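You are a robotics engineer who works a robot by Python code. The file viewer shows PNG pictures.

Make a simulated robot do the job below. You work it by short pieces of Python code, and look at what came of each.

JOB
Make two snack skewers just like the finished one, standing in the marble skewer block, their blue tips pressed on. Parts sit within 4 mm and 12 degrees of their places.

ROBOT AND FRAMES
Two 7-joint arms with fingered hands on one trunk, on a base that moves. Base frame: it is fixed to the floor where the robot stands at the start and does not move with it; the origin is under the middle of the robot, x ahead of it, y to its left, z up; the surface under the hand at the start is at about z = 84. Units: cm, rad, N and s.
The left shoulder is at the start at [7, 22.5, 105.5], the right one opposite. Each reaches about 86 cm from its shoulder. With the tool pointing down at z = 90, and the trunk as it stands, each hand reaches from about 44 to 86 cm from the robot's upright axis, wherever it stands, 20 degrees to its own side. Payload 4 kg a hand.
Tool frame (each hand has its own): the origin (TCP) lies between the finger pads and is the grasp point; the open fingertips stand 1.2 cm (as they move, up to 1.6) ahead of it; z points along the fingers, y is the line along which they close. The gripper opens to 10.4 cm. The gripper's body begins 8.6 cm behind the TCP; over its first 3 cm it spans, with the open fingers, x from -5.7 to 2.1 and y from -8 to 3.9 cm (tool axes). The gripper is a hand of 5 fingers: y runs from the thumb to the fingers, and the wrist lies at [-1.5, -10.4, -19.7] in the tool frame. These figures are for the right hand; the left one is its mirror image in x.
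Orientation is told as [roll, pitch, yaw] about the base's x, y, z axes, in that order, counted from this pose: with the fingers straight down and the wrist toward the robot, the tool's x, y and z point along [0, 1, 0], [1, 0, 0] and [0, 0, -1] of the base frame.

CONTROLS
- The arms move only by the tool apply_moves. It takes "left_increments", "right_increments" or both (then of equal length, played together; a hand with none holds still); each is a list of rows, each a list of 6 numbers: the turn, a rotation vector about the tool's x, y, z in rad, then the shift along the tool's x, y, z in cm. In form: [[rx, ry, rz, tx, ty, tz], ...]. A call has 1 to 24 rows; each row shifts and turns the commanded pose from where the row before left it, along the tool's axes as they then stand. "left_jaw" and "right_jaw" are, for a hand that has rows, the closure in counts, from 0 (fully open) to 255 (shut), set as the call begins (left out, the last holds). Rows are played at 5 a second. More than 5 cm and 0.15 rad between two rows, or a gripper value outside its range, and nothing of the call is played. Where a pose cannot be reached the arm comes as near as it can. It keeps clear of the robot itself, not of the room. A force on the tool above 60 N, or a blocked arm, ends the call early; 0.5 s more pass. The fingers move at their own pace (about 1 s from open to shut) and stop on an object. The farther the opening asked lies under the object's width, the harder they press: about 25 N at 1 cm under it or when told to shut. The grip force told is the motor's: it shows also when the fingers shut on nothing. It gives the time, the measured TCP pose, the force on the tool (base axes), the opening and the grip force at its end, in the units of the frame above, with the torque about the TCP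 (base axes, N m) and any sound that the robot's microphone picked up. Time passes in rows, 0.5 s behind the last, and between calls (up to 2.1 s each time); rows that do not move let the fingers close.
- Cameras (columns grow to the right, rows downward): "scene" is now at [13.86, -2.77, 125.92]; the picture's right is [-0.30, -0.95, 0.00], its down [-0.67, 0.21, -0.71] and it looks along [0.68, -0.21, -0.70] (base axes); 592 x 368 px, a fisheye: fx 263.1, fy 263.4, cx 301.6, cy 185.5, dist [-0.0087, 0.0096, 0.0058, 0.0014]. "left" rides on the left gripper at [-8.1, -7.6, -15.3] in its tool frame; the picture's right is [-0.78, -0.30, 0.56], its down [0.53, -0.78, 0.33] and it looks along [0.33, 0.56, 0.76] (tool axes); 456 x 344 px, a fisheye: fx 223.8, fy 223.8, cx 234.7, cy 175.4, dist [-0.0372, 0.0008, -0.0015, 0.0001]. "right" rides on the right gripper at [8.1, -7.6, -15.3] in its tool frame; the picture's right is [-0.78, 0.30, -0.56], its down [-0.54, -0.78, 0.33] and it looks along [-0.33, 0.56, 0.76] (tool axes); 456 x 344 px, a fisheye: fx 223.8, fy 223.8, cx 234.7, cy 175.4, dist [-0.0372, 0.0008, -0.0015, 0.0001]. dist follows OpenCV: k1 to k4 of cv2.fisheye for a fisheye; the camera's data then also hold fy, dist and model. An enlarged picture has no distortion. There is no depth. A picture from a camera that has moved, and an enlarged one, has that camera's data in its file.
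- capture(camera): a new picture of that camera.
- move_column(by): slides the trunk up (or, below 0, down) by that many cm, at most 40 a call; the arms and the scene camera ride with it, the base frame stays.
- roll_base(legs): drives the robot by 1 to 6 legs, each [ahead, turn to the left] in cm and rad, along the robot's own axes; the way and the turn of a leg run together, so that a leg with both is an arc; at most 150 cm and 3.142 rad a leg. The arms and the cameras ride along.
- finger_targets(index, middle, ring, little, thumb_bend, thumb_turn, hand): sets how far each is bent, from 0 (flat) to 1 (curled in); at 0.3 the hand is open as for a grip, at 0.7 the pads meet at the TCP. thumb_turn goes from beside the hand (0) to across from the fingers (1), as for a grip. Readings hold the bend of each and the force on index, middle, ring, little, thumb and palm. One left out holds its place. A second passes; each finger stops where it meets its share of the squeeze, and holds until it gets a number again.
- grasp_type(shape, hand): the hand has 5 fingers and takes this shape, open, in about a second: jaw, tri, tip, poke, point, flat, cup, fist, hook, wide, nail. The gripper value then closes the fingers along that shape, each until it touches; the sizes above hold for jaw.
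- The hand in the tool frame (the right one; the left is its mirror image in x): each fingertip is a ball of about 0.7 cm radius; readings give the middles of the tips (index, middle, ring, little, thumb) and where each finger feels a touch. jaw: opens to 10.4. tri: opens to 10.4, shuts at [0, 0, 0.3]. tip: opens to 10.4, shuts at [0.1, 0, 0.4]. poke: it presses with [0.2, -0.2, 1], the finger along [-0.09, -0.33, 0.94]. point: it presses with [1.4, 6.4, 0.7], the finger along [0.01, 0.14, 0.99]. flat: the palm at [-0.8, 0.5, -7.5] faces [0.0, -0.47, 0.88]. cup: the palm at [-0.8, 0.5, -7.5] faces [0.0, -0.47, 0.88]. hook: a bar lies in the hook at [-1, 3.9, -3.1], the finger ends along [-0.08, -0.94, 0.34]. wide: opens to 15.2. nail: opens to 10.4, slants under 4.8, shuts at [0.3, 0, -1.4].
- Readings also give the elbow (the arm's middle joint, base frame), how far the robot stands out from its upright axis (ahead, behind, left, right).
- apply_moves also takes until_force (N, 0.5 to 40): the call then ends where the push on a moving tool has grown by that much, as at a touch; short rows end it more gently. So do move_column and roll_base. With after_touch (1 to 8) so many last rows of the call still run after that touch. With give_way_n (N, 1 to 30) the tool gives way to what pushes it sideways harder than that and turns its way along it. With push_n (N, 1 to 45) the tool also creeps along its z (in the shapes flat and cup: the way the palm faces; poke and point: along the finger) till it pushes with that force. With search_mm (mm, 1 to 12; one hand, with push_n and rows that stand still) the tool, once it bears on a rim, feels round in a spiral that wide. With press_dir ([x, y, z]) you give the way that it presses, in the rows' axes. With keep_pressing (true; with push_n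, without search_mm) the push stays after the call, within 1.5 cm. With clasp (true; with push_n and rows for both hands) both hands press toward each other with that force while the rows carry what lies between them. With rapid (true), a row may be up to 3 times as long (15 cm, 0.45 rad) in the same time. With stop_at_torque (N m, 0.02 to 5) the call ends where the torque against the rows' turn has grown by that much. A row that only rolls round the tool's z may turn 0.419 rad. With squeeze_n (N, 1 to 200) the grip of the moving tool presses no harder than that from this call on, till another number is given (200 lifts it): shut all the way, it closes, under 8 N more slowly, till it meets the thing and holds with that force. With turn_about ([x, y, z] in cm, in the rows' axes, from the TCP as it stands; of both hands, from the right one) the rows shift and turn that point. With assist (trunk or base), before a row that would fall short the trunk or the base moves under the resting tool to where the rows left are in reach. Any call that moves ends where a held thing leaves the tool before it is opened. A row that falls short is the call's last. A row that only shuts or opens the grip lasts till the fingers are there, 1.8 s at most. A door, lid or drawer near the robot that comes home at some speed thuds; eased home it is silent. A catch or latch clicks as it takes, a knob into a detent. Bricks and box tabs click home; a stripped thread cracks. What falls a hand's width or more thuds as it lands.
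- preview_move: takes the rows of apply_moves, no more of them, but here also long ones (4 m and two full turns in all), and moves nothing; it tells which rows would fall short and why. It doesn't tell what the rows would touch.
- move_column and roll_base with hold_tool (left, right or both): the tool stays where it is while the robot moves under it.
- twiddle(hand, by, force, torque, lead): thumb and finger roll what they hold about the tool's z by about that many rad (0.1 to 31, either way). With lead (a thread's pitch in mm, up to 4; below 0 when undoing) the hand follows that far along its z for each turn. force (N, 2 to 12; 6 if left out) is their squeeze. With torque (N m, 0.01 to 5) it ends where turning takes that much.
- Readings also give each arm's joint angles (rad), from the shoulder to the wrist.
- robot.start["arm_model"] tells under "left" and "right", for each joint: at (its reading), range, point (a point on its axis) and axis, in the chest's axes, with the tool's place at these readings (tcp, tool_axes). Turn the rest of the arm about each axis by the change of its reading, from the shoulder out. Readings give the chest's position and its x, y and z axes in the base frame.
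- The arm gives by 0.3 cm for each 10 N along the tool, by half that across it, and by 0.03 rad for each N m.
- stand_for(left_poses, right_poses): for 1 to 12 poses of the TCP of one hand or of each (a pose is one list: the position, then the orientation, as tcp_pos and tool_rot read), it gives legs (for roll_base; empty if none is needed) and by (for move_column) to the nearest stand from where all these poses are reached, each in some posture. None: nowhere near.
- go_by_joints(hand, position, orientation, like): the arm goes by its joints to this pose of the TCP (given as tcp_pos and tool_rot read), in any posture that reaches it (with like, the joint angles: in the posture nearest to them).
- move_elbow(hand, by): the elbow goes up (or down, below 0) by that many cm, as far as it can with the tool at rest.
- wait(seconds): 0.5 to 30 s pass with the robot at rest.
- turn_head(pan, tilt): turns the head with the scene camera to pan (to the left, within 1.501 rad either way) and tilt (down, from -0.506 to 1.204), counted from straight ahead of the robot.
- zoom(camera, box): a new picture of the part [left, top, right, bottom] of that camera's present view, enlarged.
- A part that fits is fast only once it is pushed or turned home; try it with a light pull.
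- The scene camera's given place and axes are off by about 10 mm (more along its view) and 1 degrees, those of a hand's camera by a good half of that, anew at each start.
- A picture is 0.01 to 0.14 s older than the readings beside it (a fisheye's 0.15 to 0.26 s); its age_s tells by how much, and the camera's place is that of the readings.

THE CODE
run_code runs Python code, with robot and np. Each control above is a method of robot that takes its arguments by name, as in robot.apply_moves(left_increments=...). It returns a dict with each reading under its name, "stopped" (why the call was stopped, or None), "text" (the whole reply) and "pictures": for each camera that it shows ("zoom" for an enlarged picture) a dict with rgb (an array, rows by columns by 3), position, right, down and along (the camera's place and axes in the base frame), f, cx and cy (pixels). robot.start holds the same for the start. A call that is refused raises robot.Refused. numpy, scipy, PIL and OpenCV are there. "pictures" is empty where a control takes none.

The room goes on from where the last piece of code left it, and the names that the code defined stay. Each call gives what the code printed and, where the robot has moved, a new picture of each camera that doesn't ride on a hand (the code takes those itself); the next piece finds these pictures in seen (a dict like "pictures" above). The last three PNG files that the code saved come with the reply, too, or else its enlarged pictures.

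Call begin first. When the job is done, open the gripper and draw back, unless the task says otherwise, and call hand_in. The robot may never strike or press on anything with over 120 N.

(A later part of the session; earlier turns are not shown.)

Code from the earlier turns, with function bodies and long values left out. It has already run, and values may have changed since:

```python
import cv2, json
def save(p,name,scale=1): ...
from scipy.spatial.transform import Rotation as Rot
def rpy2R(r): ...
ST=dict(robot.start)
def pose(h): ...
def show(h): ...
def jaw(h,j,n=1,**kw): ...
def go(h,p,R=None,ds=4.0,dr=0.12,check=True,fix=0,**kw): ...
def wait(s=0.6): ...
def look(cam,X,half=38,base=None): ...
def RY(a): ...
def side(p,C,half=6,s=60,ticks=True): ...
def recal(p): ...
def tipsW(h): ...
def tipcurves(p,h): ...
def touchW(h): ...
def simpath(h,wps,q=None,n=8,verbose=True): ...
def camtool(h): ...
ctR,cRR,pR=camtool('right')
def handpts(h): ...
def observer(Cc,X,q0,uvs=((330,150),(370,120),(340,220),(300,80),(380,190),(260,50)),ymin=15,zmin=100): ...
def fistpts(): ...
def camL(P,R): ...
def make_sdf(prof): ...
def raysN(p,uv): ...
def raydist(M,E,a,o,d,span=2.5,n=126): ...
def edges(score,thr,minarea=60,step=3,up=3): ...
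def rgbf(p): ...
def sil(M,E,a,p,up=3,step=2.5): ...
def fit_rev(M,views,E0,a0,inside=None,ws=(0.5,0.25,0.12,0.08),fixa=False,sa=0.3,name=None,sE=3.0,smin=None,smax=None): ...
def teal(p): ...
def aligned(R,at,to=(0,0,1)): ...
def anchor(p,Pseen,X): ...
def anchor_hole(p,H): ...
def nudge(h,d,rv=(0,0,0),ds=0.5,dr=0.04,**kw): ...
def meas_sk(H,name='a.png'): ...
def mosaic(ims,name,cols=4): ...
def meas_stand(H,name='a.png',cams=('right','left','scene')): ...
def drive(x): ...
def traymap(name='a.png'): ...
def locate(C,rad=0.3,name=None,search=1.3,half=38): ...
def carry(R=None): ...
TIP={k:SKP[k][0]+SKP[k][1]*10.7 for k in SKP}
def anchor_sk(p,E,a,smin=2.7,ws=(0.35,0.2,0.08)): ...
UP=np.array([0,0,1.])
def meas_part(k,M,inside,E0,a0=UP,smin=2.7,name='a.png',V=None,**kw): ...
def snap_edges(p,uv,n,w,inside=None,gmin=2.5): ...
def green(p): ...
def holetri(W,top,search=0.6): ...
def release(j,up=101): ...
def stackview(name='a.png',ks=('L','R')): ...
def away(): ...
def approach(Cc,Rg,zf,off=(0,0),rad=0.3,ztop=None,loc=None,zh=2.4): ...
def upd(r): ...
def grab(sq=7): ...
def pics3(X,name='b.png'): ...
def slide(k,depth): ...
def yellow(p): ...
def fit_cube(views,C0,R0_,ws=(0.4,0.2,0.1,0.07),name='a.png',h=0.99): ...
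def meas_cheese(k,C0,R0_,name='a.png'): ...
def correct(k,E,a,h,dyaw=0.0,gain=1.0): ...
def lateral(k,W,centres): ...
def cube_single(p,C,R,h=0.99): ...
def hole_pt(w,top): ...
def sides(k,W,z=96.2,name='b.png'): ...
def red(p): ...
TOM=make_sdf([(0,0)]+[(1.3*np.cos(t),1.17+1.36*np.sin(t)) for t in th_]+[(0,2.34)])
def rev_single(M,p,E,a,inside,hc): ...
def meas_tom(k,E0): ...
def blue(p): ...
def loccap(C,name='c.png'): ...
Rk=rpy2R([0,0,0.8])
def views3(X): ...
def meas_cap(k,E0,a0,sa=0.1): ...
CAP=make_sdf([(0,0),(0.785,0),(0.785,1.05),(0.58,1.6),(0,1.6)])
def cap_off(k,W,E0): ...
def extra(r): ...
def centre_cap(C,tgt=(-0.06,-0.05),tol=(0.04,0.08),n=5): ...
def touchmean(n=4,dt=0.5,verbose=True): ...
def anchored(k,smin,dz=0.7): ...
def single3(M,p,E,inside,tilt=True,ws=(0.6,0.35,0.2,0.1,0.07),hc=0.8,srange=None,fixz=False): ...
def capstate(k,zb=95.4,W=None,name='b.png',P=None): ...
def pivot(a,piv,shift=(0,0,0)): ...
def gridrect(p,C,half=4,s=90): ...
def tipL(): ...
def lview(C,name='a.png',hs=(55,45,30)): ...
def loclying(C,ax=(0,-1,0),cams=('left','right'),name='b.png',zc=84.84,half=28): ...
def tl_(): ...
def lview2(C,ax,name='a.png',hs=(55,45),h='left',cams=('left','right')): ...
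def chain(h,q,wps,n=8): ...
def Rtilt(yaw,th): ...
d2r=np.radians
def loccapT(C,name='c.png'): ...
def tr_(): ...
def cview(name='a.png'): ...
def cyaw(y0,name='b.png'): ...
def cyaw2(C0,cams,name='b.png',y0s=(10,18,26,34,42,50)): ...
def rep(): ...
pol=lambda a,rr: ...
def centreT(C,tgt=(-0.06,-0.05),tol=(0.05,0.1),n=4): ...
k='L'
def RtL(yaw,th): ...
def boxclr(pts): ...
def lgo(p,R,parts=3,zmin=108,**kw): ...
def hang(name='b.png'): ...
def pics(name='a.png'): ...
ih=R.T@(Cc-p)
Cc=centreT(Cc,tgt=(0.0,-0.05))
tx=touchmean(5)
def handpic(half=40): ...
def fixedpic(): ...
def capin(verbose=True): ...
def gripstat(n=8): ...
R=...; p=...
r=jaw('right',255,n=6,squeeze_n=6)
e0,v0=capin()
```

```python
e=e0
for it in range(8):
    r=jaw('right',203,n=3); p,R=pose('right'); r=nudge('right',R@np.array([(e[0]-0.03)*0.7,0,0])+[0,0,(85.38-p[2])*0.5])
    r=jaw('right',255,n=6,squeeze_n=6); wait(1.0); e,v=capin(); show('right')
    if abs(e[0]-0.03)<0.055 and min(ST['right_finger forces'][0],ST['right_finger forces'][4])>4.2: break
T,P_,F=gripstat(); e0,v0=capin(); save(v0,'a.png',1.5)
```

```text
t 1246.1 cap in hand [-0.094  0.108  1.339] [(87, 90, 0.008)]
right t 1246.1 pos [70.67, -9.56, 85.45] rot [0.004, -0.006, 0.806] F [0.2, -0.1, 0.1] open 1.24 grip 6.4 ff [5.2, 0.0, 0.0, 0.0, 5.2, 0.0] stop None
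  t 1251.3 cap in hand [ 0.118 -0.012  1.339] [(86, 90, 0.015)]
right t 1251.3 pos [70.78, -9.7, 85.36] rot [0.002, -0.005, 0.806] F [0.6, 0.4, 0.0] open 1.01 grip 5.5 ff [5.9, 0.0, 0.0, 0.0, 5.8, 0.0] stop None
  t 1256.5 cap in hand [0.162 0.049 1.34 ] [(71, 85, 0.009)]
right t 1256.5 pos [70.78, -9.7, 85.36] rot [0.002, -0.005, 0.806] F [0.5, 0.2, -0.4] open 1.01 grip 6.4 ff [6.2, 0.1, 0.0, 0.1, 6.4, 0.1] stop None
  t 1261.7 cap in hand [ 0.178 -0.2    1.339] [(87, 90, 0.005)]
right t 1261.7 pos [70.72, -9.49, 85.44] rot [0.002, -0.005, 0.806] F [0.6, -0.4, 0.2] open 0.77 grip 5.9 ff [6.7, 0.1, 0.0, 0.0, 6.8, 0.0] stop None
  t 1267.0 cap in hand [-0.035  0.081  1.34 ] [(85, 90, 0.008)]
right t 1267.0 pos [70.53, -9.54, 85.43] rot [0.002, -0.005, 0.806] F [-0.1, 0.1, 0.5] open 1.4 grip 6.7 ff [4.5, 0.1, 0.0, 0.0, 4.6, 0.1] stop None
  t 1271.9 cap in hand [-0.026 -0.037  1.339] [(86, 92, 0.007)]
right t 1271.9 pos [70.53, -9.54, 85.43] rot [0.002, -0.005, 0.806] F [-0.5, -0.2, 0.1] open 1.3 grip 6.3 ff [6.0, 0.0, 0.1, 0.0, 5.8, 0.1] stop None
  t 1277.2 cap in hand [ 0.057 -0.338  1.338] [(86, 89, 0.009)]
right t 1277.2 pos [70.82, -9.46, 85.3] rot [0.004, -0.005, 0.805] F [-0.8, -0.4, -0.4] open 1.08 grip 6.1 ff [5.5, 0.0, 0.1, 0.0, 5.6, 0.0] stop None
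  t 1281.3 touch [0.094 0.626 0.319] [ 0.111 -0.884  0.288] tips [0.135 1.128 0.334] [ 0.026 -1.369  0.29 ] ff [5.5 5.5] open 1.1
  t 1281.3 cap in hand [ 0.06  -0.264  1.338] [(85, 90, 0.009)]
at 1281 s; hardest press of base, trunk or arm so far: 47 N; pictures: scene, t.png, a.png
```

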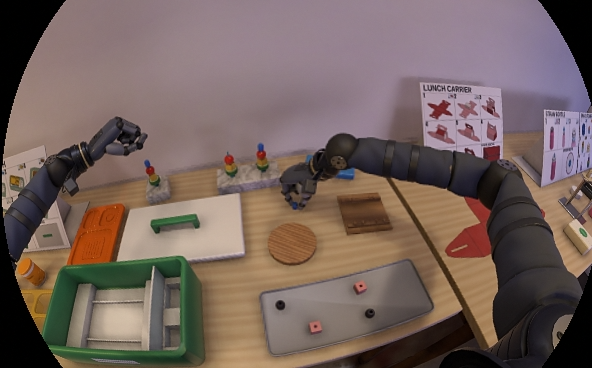

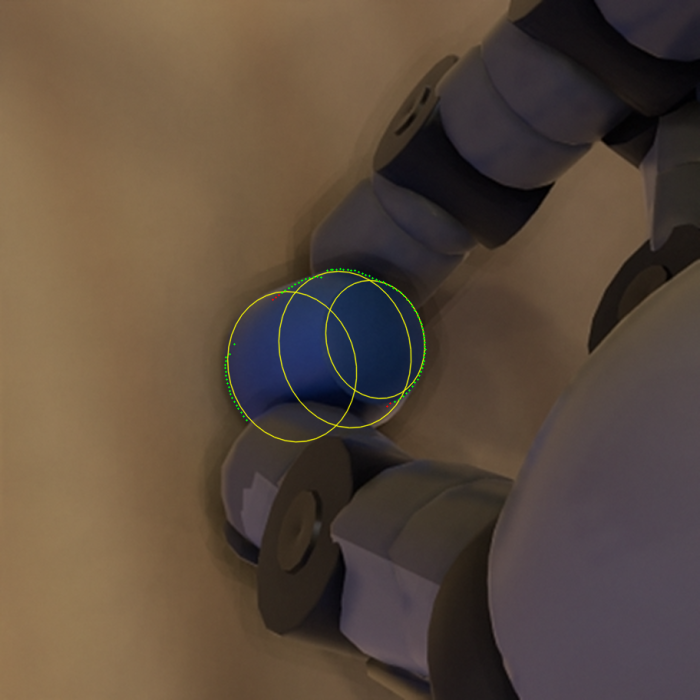

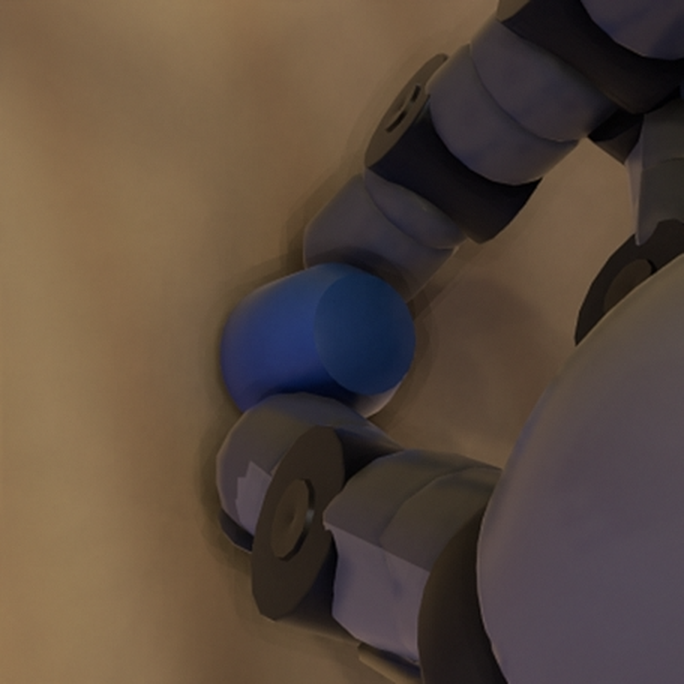

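```python
r=nudge('right',[0,0,0.35],ds=0.1); wait(1.0); e1,v1=capin(); show('right')
def lside():
    p,R=pose('right'); return look('left',p+[0,0,-0.6],half=14)
l1=lside()
r=jaw('right',255,n=2,squeeze_n=11); show('right'); print(ST['right_touch']); e2,v2=capin()
T,P_,F=gripstat(6); e3,v3=capin(); l2=lside()
wait(8); T,P_,F=gripstat(6); e4,v4=capin(); l3=lside()
mosaic([cv2.resize(np.asarray(v['rgb']).astype(np.uint8),(530,530),interpolation=cv2.INTER_CUBIC) for v in (v1,v3,v4,l1,l2,l3)],'a.png',3)
```

```text
t 1283.3 cap in hand [0.11  0.044 1.34 ] [(84, 91, 0.008)]
right t 1283.3 pos [70.85, -9.69, 85.74] rot [0.003, -0.004, 0.806] F [0.5, 0.2, -0.3] open 1.1 grip 6.2 ff [5.7, 0.0, 0.0, 0.0, 5.5, 0.0] stop None
right t 1283.9 pos [70.85, -9.69, 85.74] rot [0.003, -0.004, 0.806] F [0.7, 0.8, -0.1] open 1.09 grip 11.2 ff [10.7, 0.0, 0.0, 0.0, 10.7, 0.0] stop None
[[0.11, 0.65, 0.32], None, None, None, [0.11, -0.99, 0.09]]
  t 1283.9 cap in hand [0.108 0.057 1.34 ] [(73, 89, 0.007)]
  t 1287.0 touch [0.09  0.73  0.297] [ 0.07  -0.887  0.205] tips [0.13 1.11 0.44] [ 0.15 -1.41  0.31] ff [10.917 10.817] open 1.09
  t 1287.0 cap in hand [0.14  0.039 1.34 ] [(80, 95, 0.006)]
  t 1298.0 touch [0.097 0.697 0.305] [ 0.108 -0.822  0.178] tips [0.13 1.11 0.44] [-0.06 -1.4   0.28] ff [11.75  11.533] open 0.92
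  t 1298.0 cap in hand [0.108 0.04  1.34 ] [(86, 94, 0.008)]
at 1298 s; hardest press of base, trunk or arm so far: 47 N; pictures: scene, t.png, a.png
```

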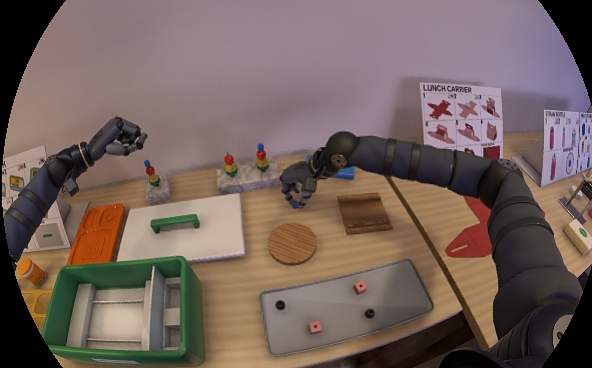

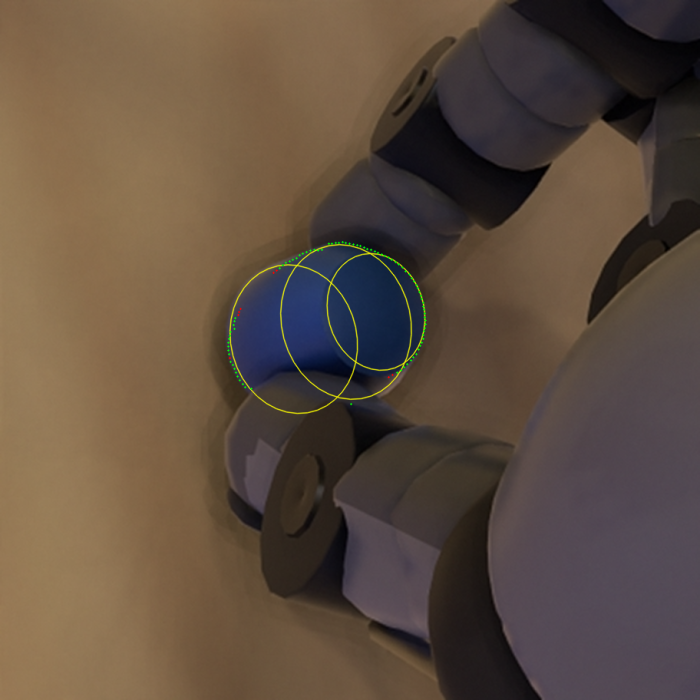

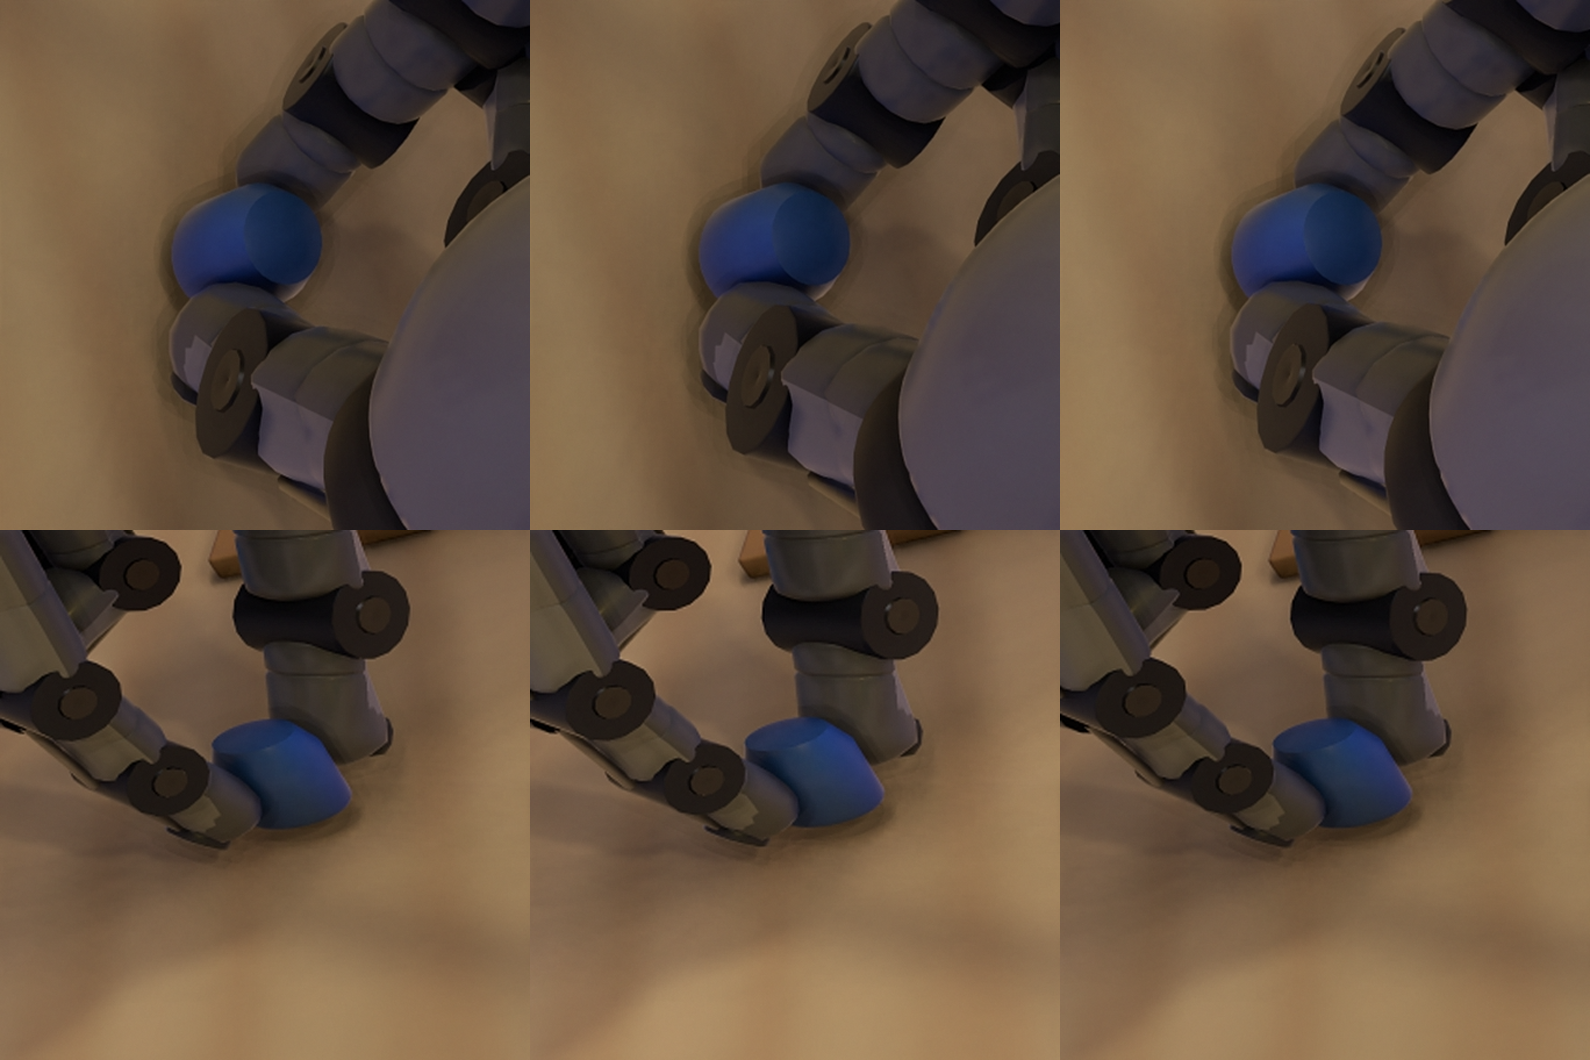

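```python
r=nudge('right',[0,0,-0.75],ds=0.08,until_force=7.5); show('right'); print(ST['right_touch']); wait(0.6); print(ST['right_mean force'],ST['right_touch'],ST['right_finger forces']); e5,v5=capin(); l4=lside()
r=nudge('right',[0,0,0.7],ds=0.1); wait(1.0); show('right'); T,P_,F=gripstat(6); e6,v6=capin(); l5=lside()
mosaic([cv2.resize(np.asarray(v['rgb']).astype(np.uint8),(530,530),interpolation=cv2.INTER_CUBIC) for v in (v4,v5,v6,l3,l4,l5)],'a.png',3)
```

```text
right t 1300.2 pos [70.67, -9.53, 85.32] rot [0.004, -0.007, 0.804] F [0.0, 0.9, 3.9] open 0.94 grip 10.8 ff [15.1, 0.0, 0.0, 0.0, 11.8, 0.0] stop None
[[0.13, 0.86, 0.44], None, None, None, [0.2, -0.96, 0.19]]
[0.46, 0.38, 3.48] [[0.13, 0.78, 0.47], None, None, None, [0.07, -0.9, 0.27]] [15.4, 0.1, 0.0, 0.1, 11.9, 0.0]
  t 1300.8 cap in hand [-0.068  0.105  1.339] [(82, 92, 0.011)]
right t 1303.8 pos [70.83, -9.56, 85.66] rot [0.003, -0.005, 0.806] F [0.1, 0.1, -0.5] open 0.94 grip 10.9 ff [11.8, 0.0, 0.1, 0.0, 11.6, 0.0] stop None
  t 1306.9 touch [0.122 0.668 0.302] [ 0.087 -0.912  0.22 ] tips [0.15  1.108 0.443] [-0.06 -1.4   0.28] ff [11.65 11.4 ] open 1.03
  t 1306.9 cap in hand [ 0.061 -0.051  1.339] [(84, 97, 0.01)]
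at 1307 s; hardest press of base, trunk or arm so far: 47 N; pictures: scene, t.png, a.png
```

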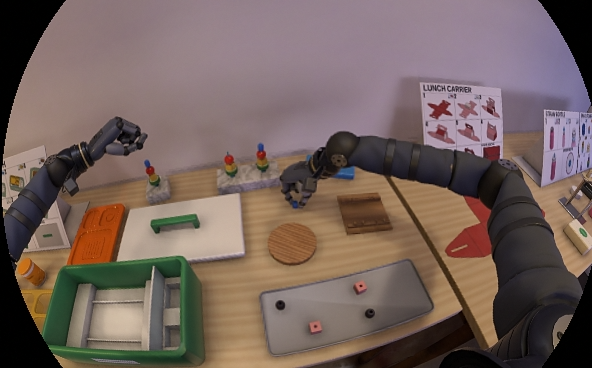

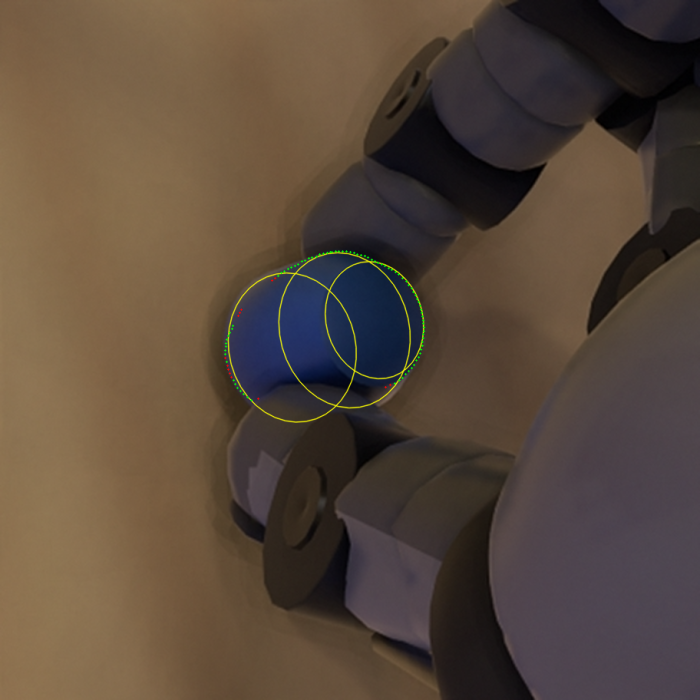

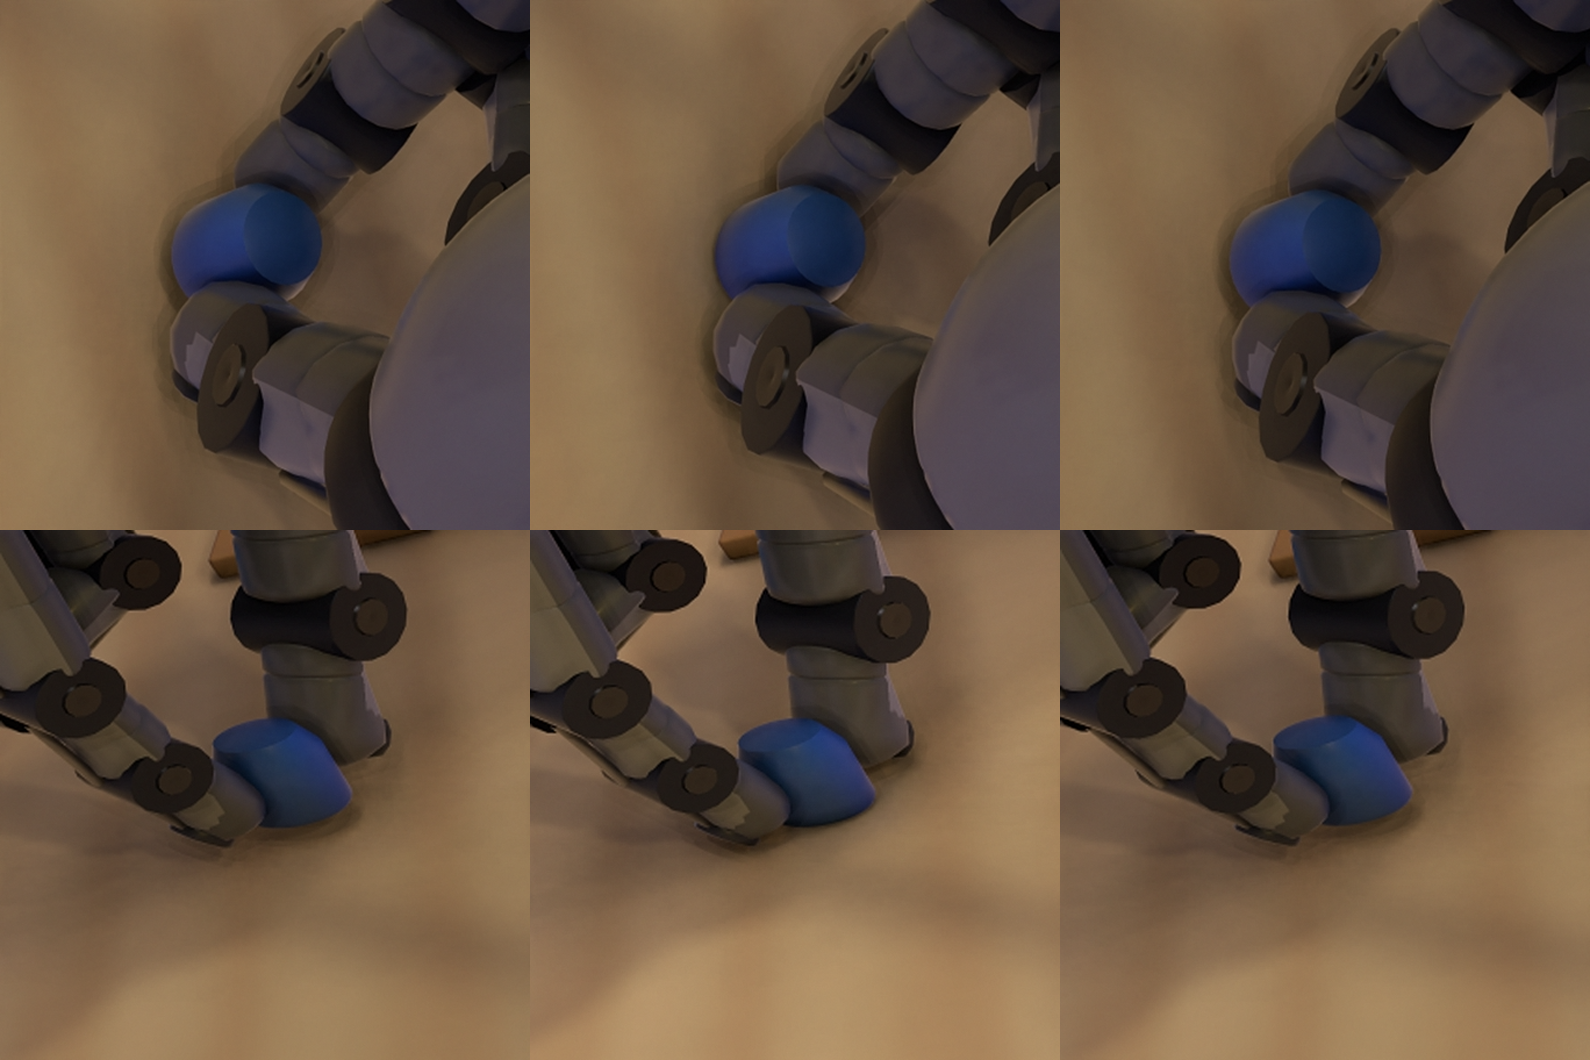

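```python
r=nudge('right',[0,0,2],ds=0.5); r=go('right',[71,-9,100.5],Rk,ds=2); print(ST['right_touch'],ST['right_finger forces'])
Et=np.array([0.1,0.0,1.25])
r=go('right',TIP[k]+[0,0,3.4]-Rk@Et,Rk,ds=2); r=go('right',TIP[k]+[0,0,1.0]-Rk@Et,Rk,ds=0.5); wait(1.2); show('right'); print(extra(r),ST['right_touch'],ST['right_elbow'])
W=anchored(k,9.5,0.9); p,R=pose('right')
E,off=cap_off(k,W,p+R@Et); sides(k,W,z=96.5)
for w in W[1:]:
    xc,e1,nc=single3(CAP,w,E,blue); print(w['cam'],xc,e1,nc)
```

```text
[[0.21, 0.69, 0.29], None, None, None, [0.14, -0.92, 0.2]] [10.9, 0.0, 0.0, 0.1, 10.7, 0.1]
right t 1315.0 pos [83.23, 6.08, 97.95] rot [-0.002, 0.003, 0.803] F [0.1, -0.3, -0.3] open 0.93 grip 10.2 ff [10.3, 0.0, 0.0, 0.1, 10.0, 0.0] stop None
['hardest press of base, trunk or arm so far: 47 N', 'stops so far: 1'] [[0.22, 0.71, 0.36], None, None, None, [0.24, -0.81, 0.3]] [51.76, -20.08, 114.81]
  anchor right [-0.013  0.119] 18
  anchor left [-0.18 -0.12] 10
  anchor scene [0.087 0.036] 31
bottom - tip [-0.569  0.059  1.047] [(82, 89, -0.002), (12, 17, -0.001)]
  lateral [-0.124  0.413 -0.148] -> [-0.599  0.086] res [ 0.053 -0.004 -0.017]
left [ 0.015 -0.002 -0.02 ] [-0.782 -0.623  0.   ] 85
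scene [ 0.008  0.456 -0.022] [ 0.134 -0.991  0.   ] 53
at 1315 s; hardest press of base, trunk or arm so far: 47 N; pictures: scene, a.png, b.png
```

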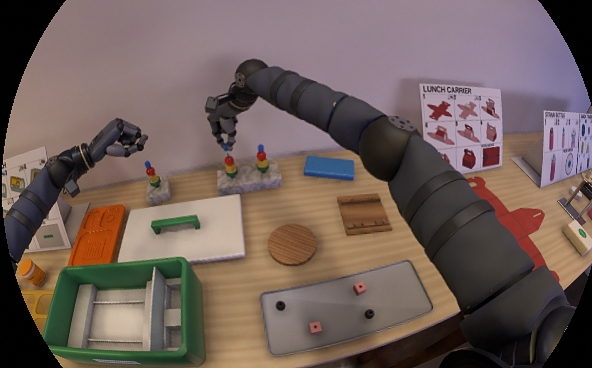

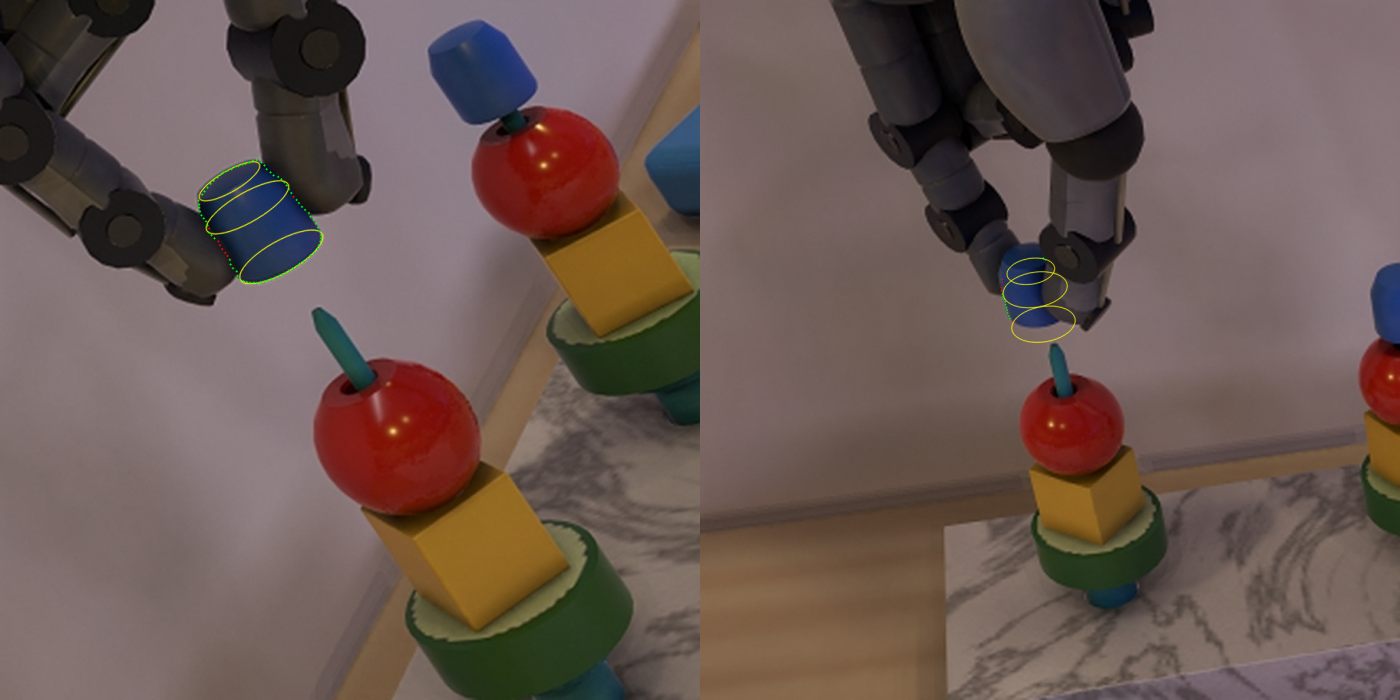

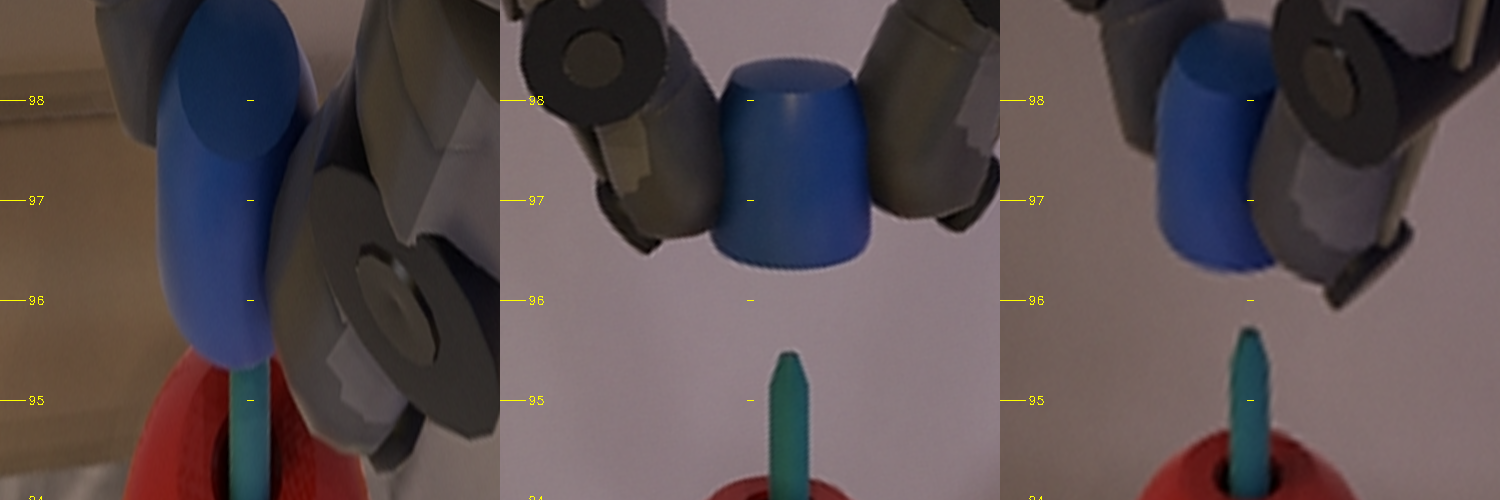

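```python
e7,v7=capin()
T,P_,F=gripstat(4); e8,v8=capin()
mosaic([cv2.resize(np.asarray(v['rgb']).astype(np.uint8),(530,530),interpolation=cv2.INTER_CUBIC) for v in (v6,v7,v8)],'a.png',3)
```

```text
t 1315.0 cap in hand [0.324 0.065 1.339] [(87, 113, 0.009)]
  t 1317.0 touch [0.212 0.703 0.372] [ 0.165 -0.79   0.268] tips [0.13 1.07 0.51] [ 0.14 -1.28  0.28] ff [10.475 10.25 ] open 0.91
  t 1317.0 cap in hand [0.256 0.077 1.339] [(84, 108, 0.011)]
at 1317 s; hardest press of base, trunk or arm so far: 47 N; pictures: scene, t.png, a.png
```

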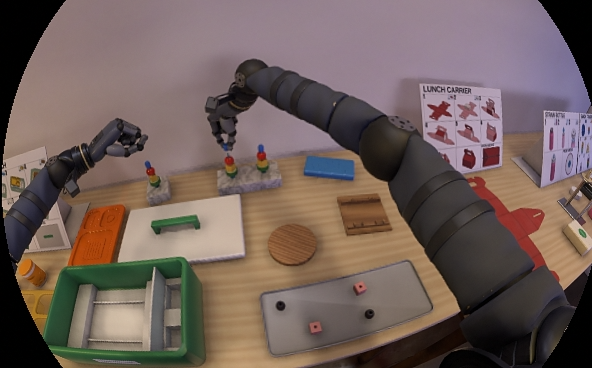

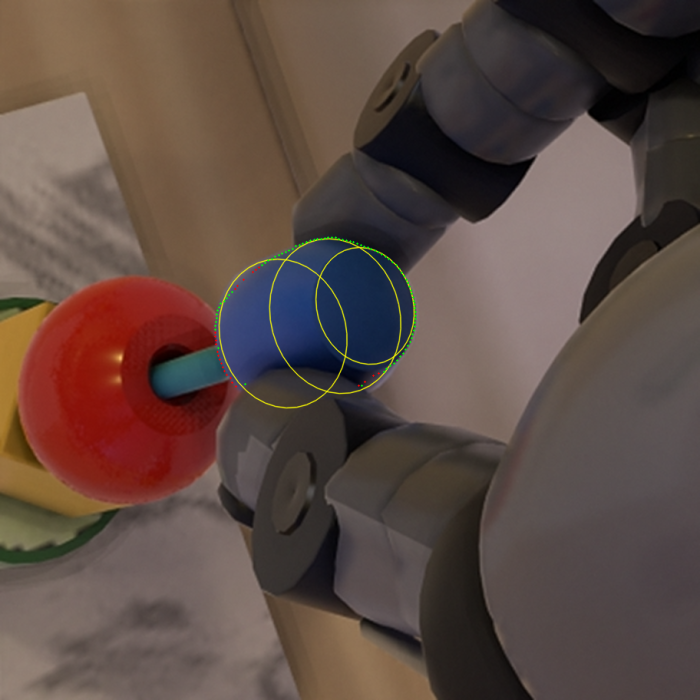

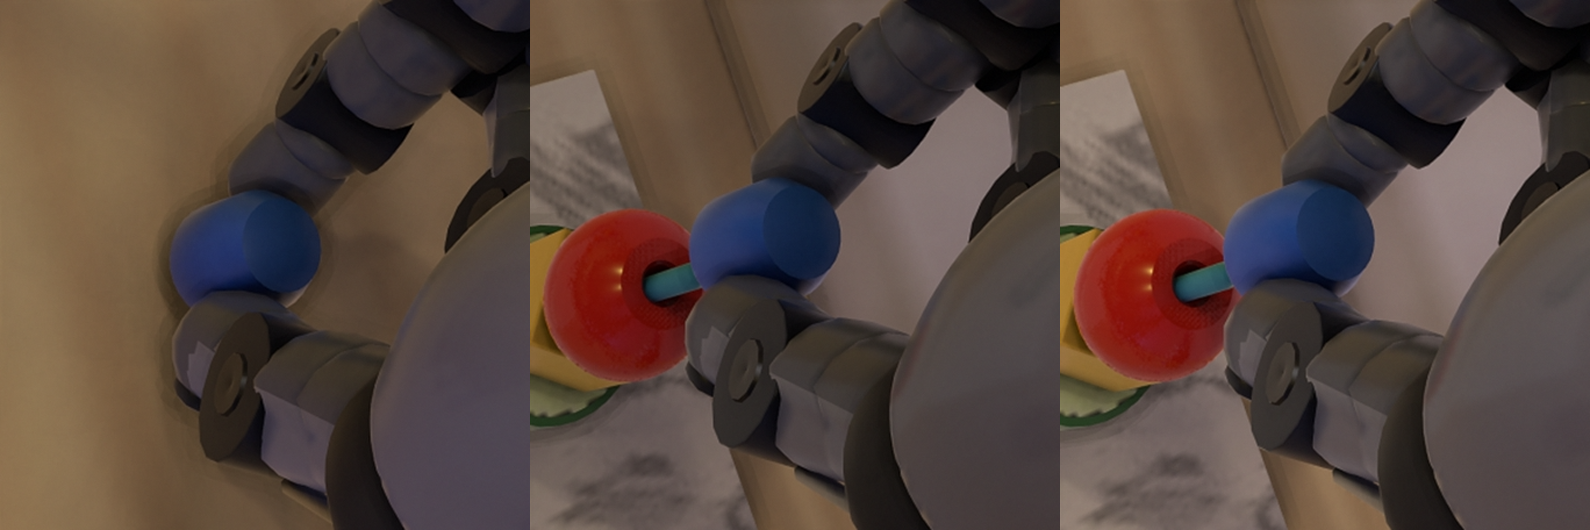

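```python
def reloff(zc,name='b.png'):
    W=views3(TIP[k]+[0,0,0.6]); A=[];b=[];Tl=[];gaps=[];S=[]; ims=[]
    for w in W[1:]:
        C=np.array([TIP[k][0],TIP[k][1],95.3]); im=side(w,C,half=2.5,s=100,ticks=False); n=im.shape[0]
        xt,e1,nt=single3(TOM,w,np.array([C[0],C[1],91.8]),red,tilt=False,hc=1.17)
        z0=94.25+xt[1]+(0.0 if w['cam']=='left' else -0.05); rows=slice(int((n-1)/2-(z0+0.18-95.3)*100),int((n-1)/2-(z0-0.1-95.3)*100))
        m=np.clip(teal({'rgb':im})[rows]*20,0,1).mean(0); cols=np.arange(n); xs=((m*cols).sum()/max(m.sum(),1e-6)-(n-1)/2)/100
        xc,e1,nc=single3(CAP,w,np.array([C[0],C[1],zc+xt[1]])+e1*xs,blue)
        g=zc+xc[1]-(91.8+2.34); print('  ',w['cam'],'shaft %.3f (w %.2f) cap-shaft %.3f tilt %.3f gap %.3f n %d tomato %.3f dz %.2f'%(xs,m.sum()/100,xc[0],xc[2],g,nc,xt[0],xt[1]))
        A.append(e1[:2]); b.append(xc[0]); Tl.append(xc[2]); gaps.append(g); S.append(xs)
    Ai=np.linalg.inv(np.array(A)); out=dict(off=Ai@b,tilt=Ai@Tl,gap=np.mean(gaps),shaft=Ai@S); print(out)
    mosaic([side(w,np.array([TIP[k][0],TIP[k][1],95.6]),half=2.5,s=100) for w in W],name,3); return out
o=reloff(96.7)
r=nudge('right',[-o['off'][0],-o['off'][1],-(o['gap']-1.95)],ds=0.15); wait(1.0); show('right'); print(ST['right_touch'])
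o=reloff(96.1)
```

```text
left shaft 0.215 (w 0.37) cap-shaft 0.018 tilt 0.003 gap 2.647 n 78 tomato 0.101 dz -0.05
   scene shaft 0.079 (w 0.38) cap-shaft -0.070 tilt -0.035 gap 2.593 n 54 tomato 0.067 dz 0.07
{'off': array([-0.072,  0.062]), 'tilt': array([-0.029,  0.032]), 'gap': np.float64(2.6198717901108637), 'shaft': array([-0.191, -0.105])}
right t 1319.3 pos [83.38, 6.03, 97.29] rot [-0.002, 0.002, 0.803] F [0.6, 0.0, -0.4] open 0.92 grip 11.1 ff [9.8, 0.0, 0.0, 0.0, 9.5, 0.1] stop None
[[0.18, 0.72, 0.48], None, None, None, [0.16, -0.75, 0.28]]
   left shaft 0.218 (w 0.37) cap-shaft 0.003 tilt -0.003 gap 2.011 n 77 tomato 0.102 dz -0.05
   scene shaft 0.078 (w 0.37) cap-shaft -0.014 tilt -0.029 gap 1.977 n 55 tomato 0.065 dz 0.07
{'off': array([-0.013,  0.012]), 'tilt': array([-0.018,  0.027]), 'gap': np.float64(1.9939628391792255), 'shaft': array([-0.196, -0.105])}
at 1319 s; hardest press of base, trunk or arm so far: 47 N; pictures: scene, b.png
```

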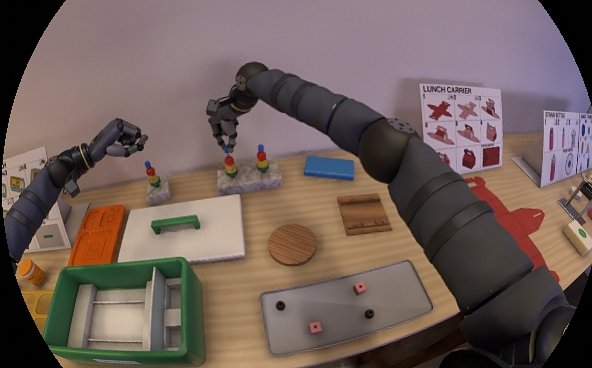

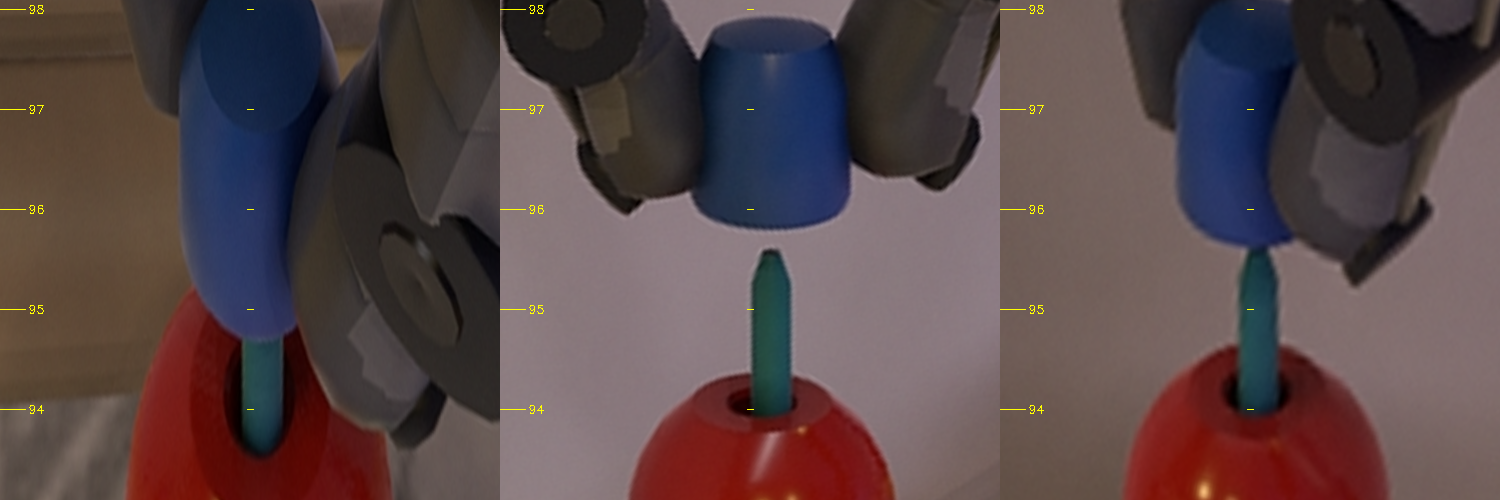

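```python
S0=o['shaft'].copy()
p,R=pose('right'); r=pivot(o['tilt'],p+[0,0,-1.25],shift=[-o['off'][0],-o['off'][1],-0.82]); wait(0.8); show('right'); print(ST['right_touch'],ST['right_mean force'],[l for l in extra(r) if 'heard' in l])
o=reloff(95.35); print('shaft moved',o['shaft']-S0)
```

```text
right t 1322.2 pos [83.45, 5.99, 96.62] rot [0.028, -0.008, 0.804] F [1.2, 0.0, 0.5] open 0.9 grip 10.6 ff [10.4, 0.0, 0.1, 0.0, 10.1, 0.0] stop None
[[0.19, 0.68, 0.45], None, None, None, [0.08, -0.82, 0.19]] [-0.16, -0.1, 1.14] []
   left shaft 0.204 (w 0.37) cap-shaft 0.021 tilt -0.013 gap 1.363 n 75 tomato 0.129 dz -0.04
   scene shaft 0.169 (w 0.38) cap-shaft 0.041 tilt 0.004 gap 1.328 n 56 tomato 0.139 dz 0.08
{'off': array([ 0.006, -0.041]), 'tilt': array([ 0.018, -0.002]), 'gap': np.float64(1.3455063468949149), 'shaft': array([-0.112, -0.186])}
shaft moved [ 0.083 -0.081]
at 1322 s; hardest press of base, trunk or arm so far: 47 N; pictures: scene, b.png
```

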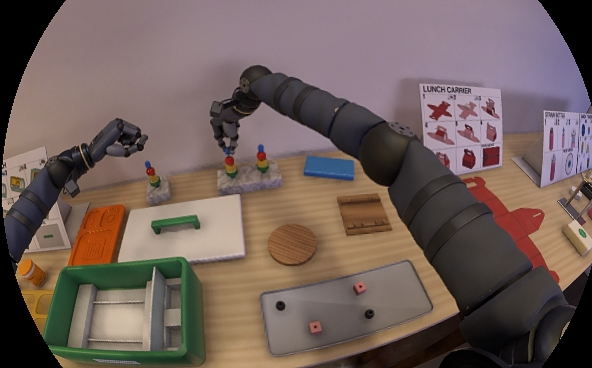

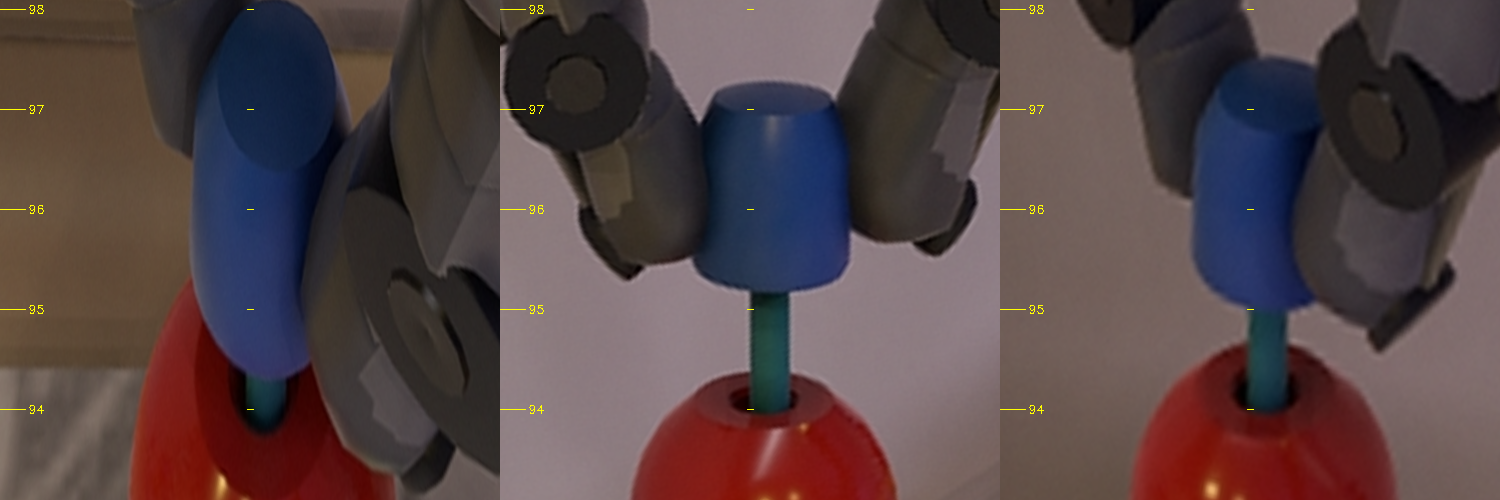

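```python
r=nudge('right',[-0.09,0.09,-0.7],ds=0.08,until_force=9); show('right'); h1=[l for l in extra(r) if 'heard' in l]; print(h1,ST['right_touch'])
o=reloff(95.1); print('shaft moved',o['shaft']-S0)
```

```text
right t 1324.3 pos [83.22, 6.18, 96.09] rot [0.028, -0.011, 0.804] F [0.0, -0.4, 6.9] open 0.93 grip 10.8 ff [10.8, 0.1, 0.0, 0.0, 10.6, 0.0] stop None
[] [[0.2, 0.66, 0.39], None, None, None, [0.15, -0.73, 0.28]]
   left shaft 0.125 (w 0.37) cap-shaft 0.006 tilt -0.054 gap 1.146 n 65 tomato 0.047 dz -0.04
   scene shaft -0.070 (w 0.38) cap-shaft 0.006 tilt 0.073 gap 1.105 n 53 tomato -0.074 dz -0.02
{'off': array([-0.002, -0.007]), 'tilt': array([ 0.116, -0.058]), 'gap': np.float64(1.1254594897776968), 'shaft': array([-0.195,  0.044])}
shaft moved [0.    0.148]
at 1324 s; hardest press of base, trunk or arm so far: 47 N; pictures: scene, b.png
```

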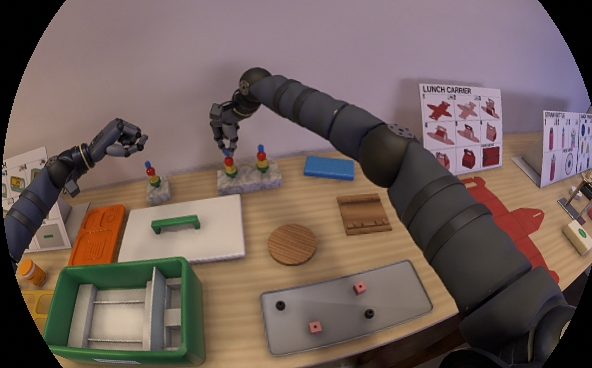

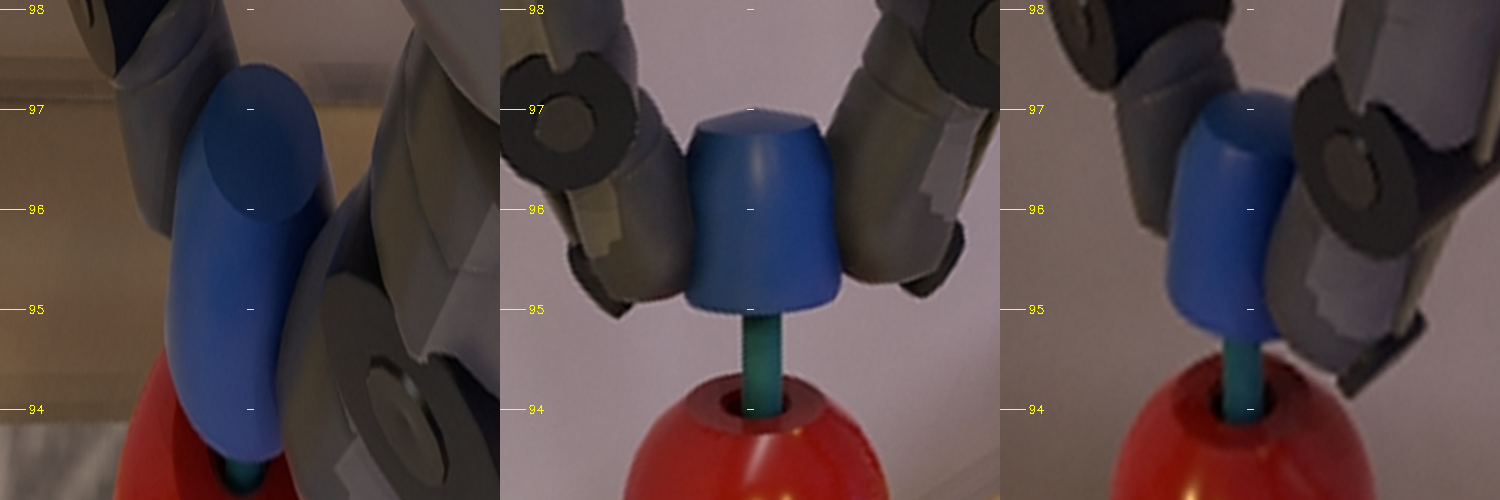

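```python
o=reloff(95.2,name='a.png'); tl_o=np.linalg.norm(o['tilt'])
p,R=pose('right')
if tl_o<0.2:
    piv=p+R@np.array([0.15,0,0.6]); rv=np.cross(np.r_[o['tilt']*0.6,1.0],UP); Q=Rot.from_rotvec(rv).as_matrix()
    sh=np.r_[-(o['shaft']-S0)*0.6,-0.6]
    r=nudge('right',piv+Q@(p-piv)-p+sh,rv,ds=0.13,dr=0.02)
else:
    r=nudge('right',[0,0,0.5],ds=0.15)
show('right'); h1=[l for l in extra(r) if 'heard' in l]; print(h1,ST['right_touch'])
o=reloff(94.8 if h1 else 95.1); print('shaft moved',o['shaft']-S0)
```

```text
left shaft 0.125 (w 0.37) cap-shaft 0.002 tilt -0.053 gap 1.145 n 66 tomato 0.046 dz -0.05
   scene shaft -0.070 (w 0.38) cap-shaft 0.011 tilt 0.066 gap 1.102 n 54 tomato -0.072 dz -0.02
{'off': array([ 0.006, -0.011]), 'tilt': array([ 0.109, -0.052]), 'gap': np.float64(1.1234757668415298), 'shaft': array([-0.196,  0.044])}
right t 1325.8 pos [83.32, 6.15, 95.57] rot [-0.038, -0.036, 0.806] F [0.6, -1.1, 7.5] open 0.94 grip 11.1 ff [11.2, 0.0, 0.1, 0.1, 10.8, 0.0] stop None
['heard: snap'] [[0.2, 0.65, 0.33], None, None, None, [0.03, -0.81, 0.23]]
   left shaft 0.064 (w 0.25) cap-shaft 0.053 tilt -0.049 gap 0.508 n 67 tomato 0.012 dz -0.02
   scene shaft -2.495 (w 0.00) cap-shaft nan tilt nan gap nan n 0 tomato 0.008 dz 0.03
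{'off': array([nan, nan]), 'tilt': array([nan, nan]), 'gap': np.float64(nan), 'shaft': array([-1.85 ,  2.205])}
shaft moved [-1.655  2.309]
at 1326 s; hardest press of base, trunk or arm so far: 47 N; pictures: scene, a.png, b.png
```

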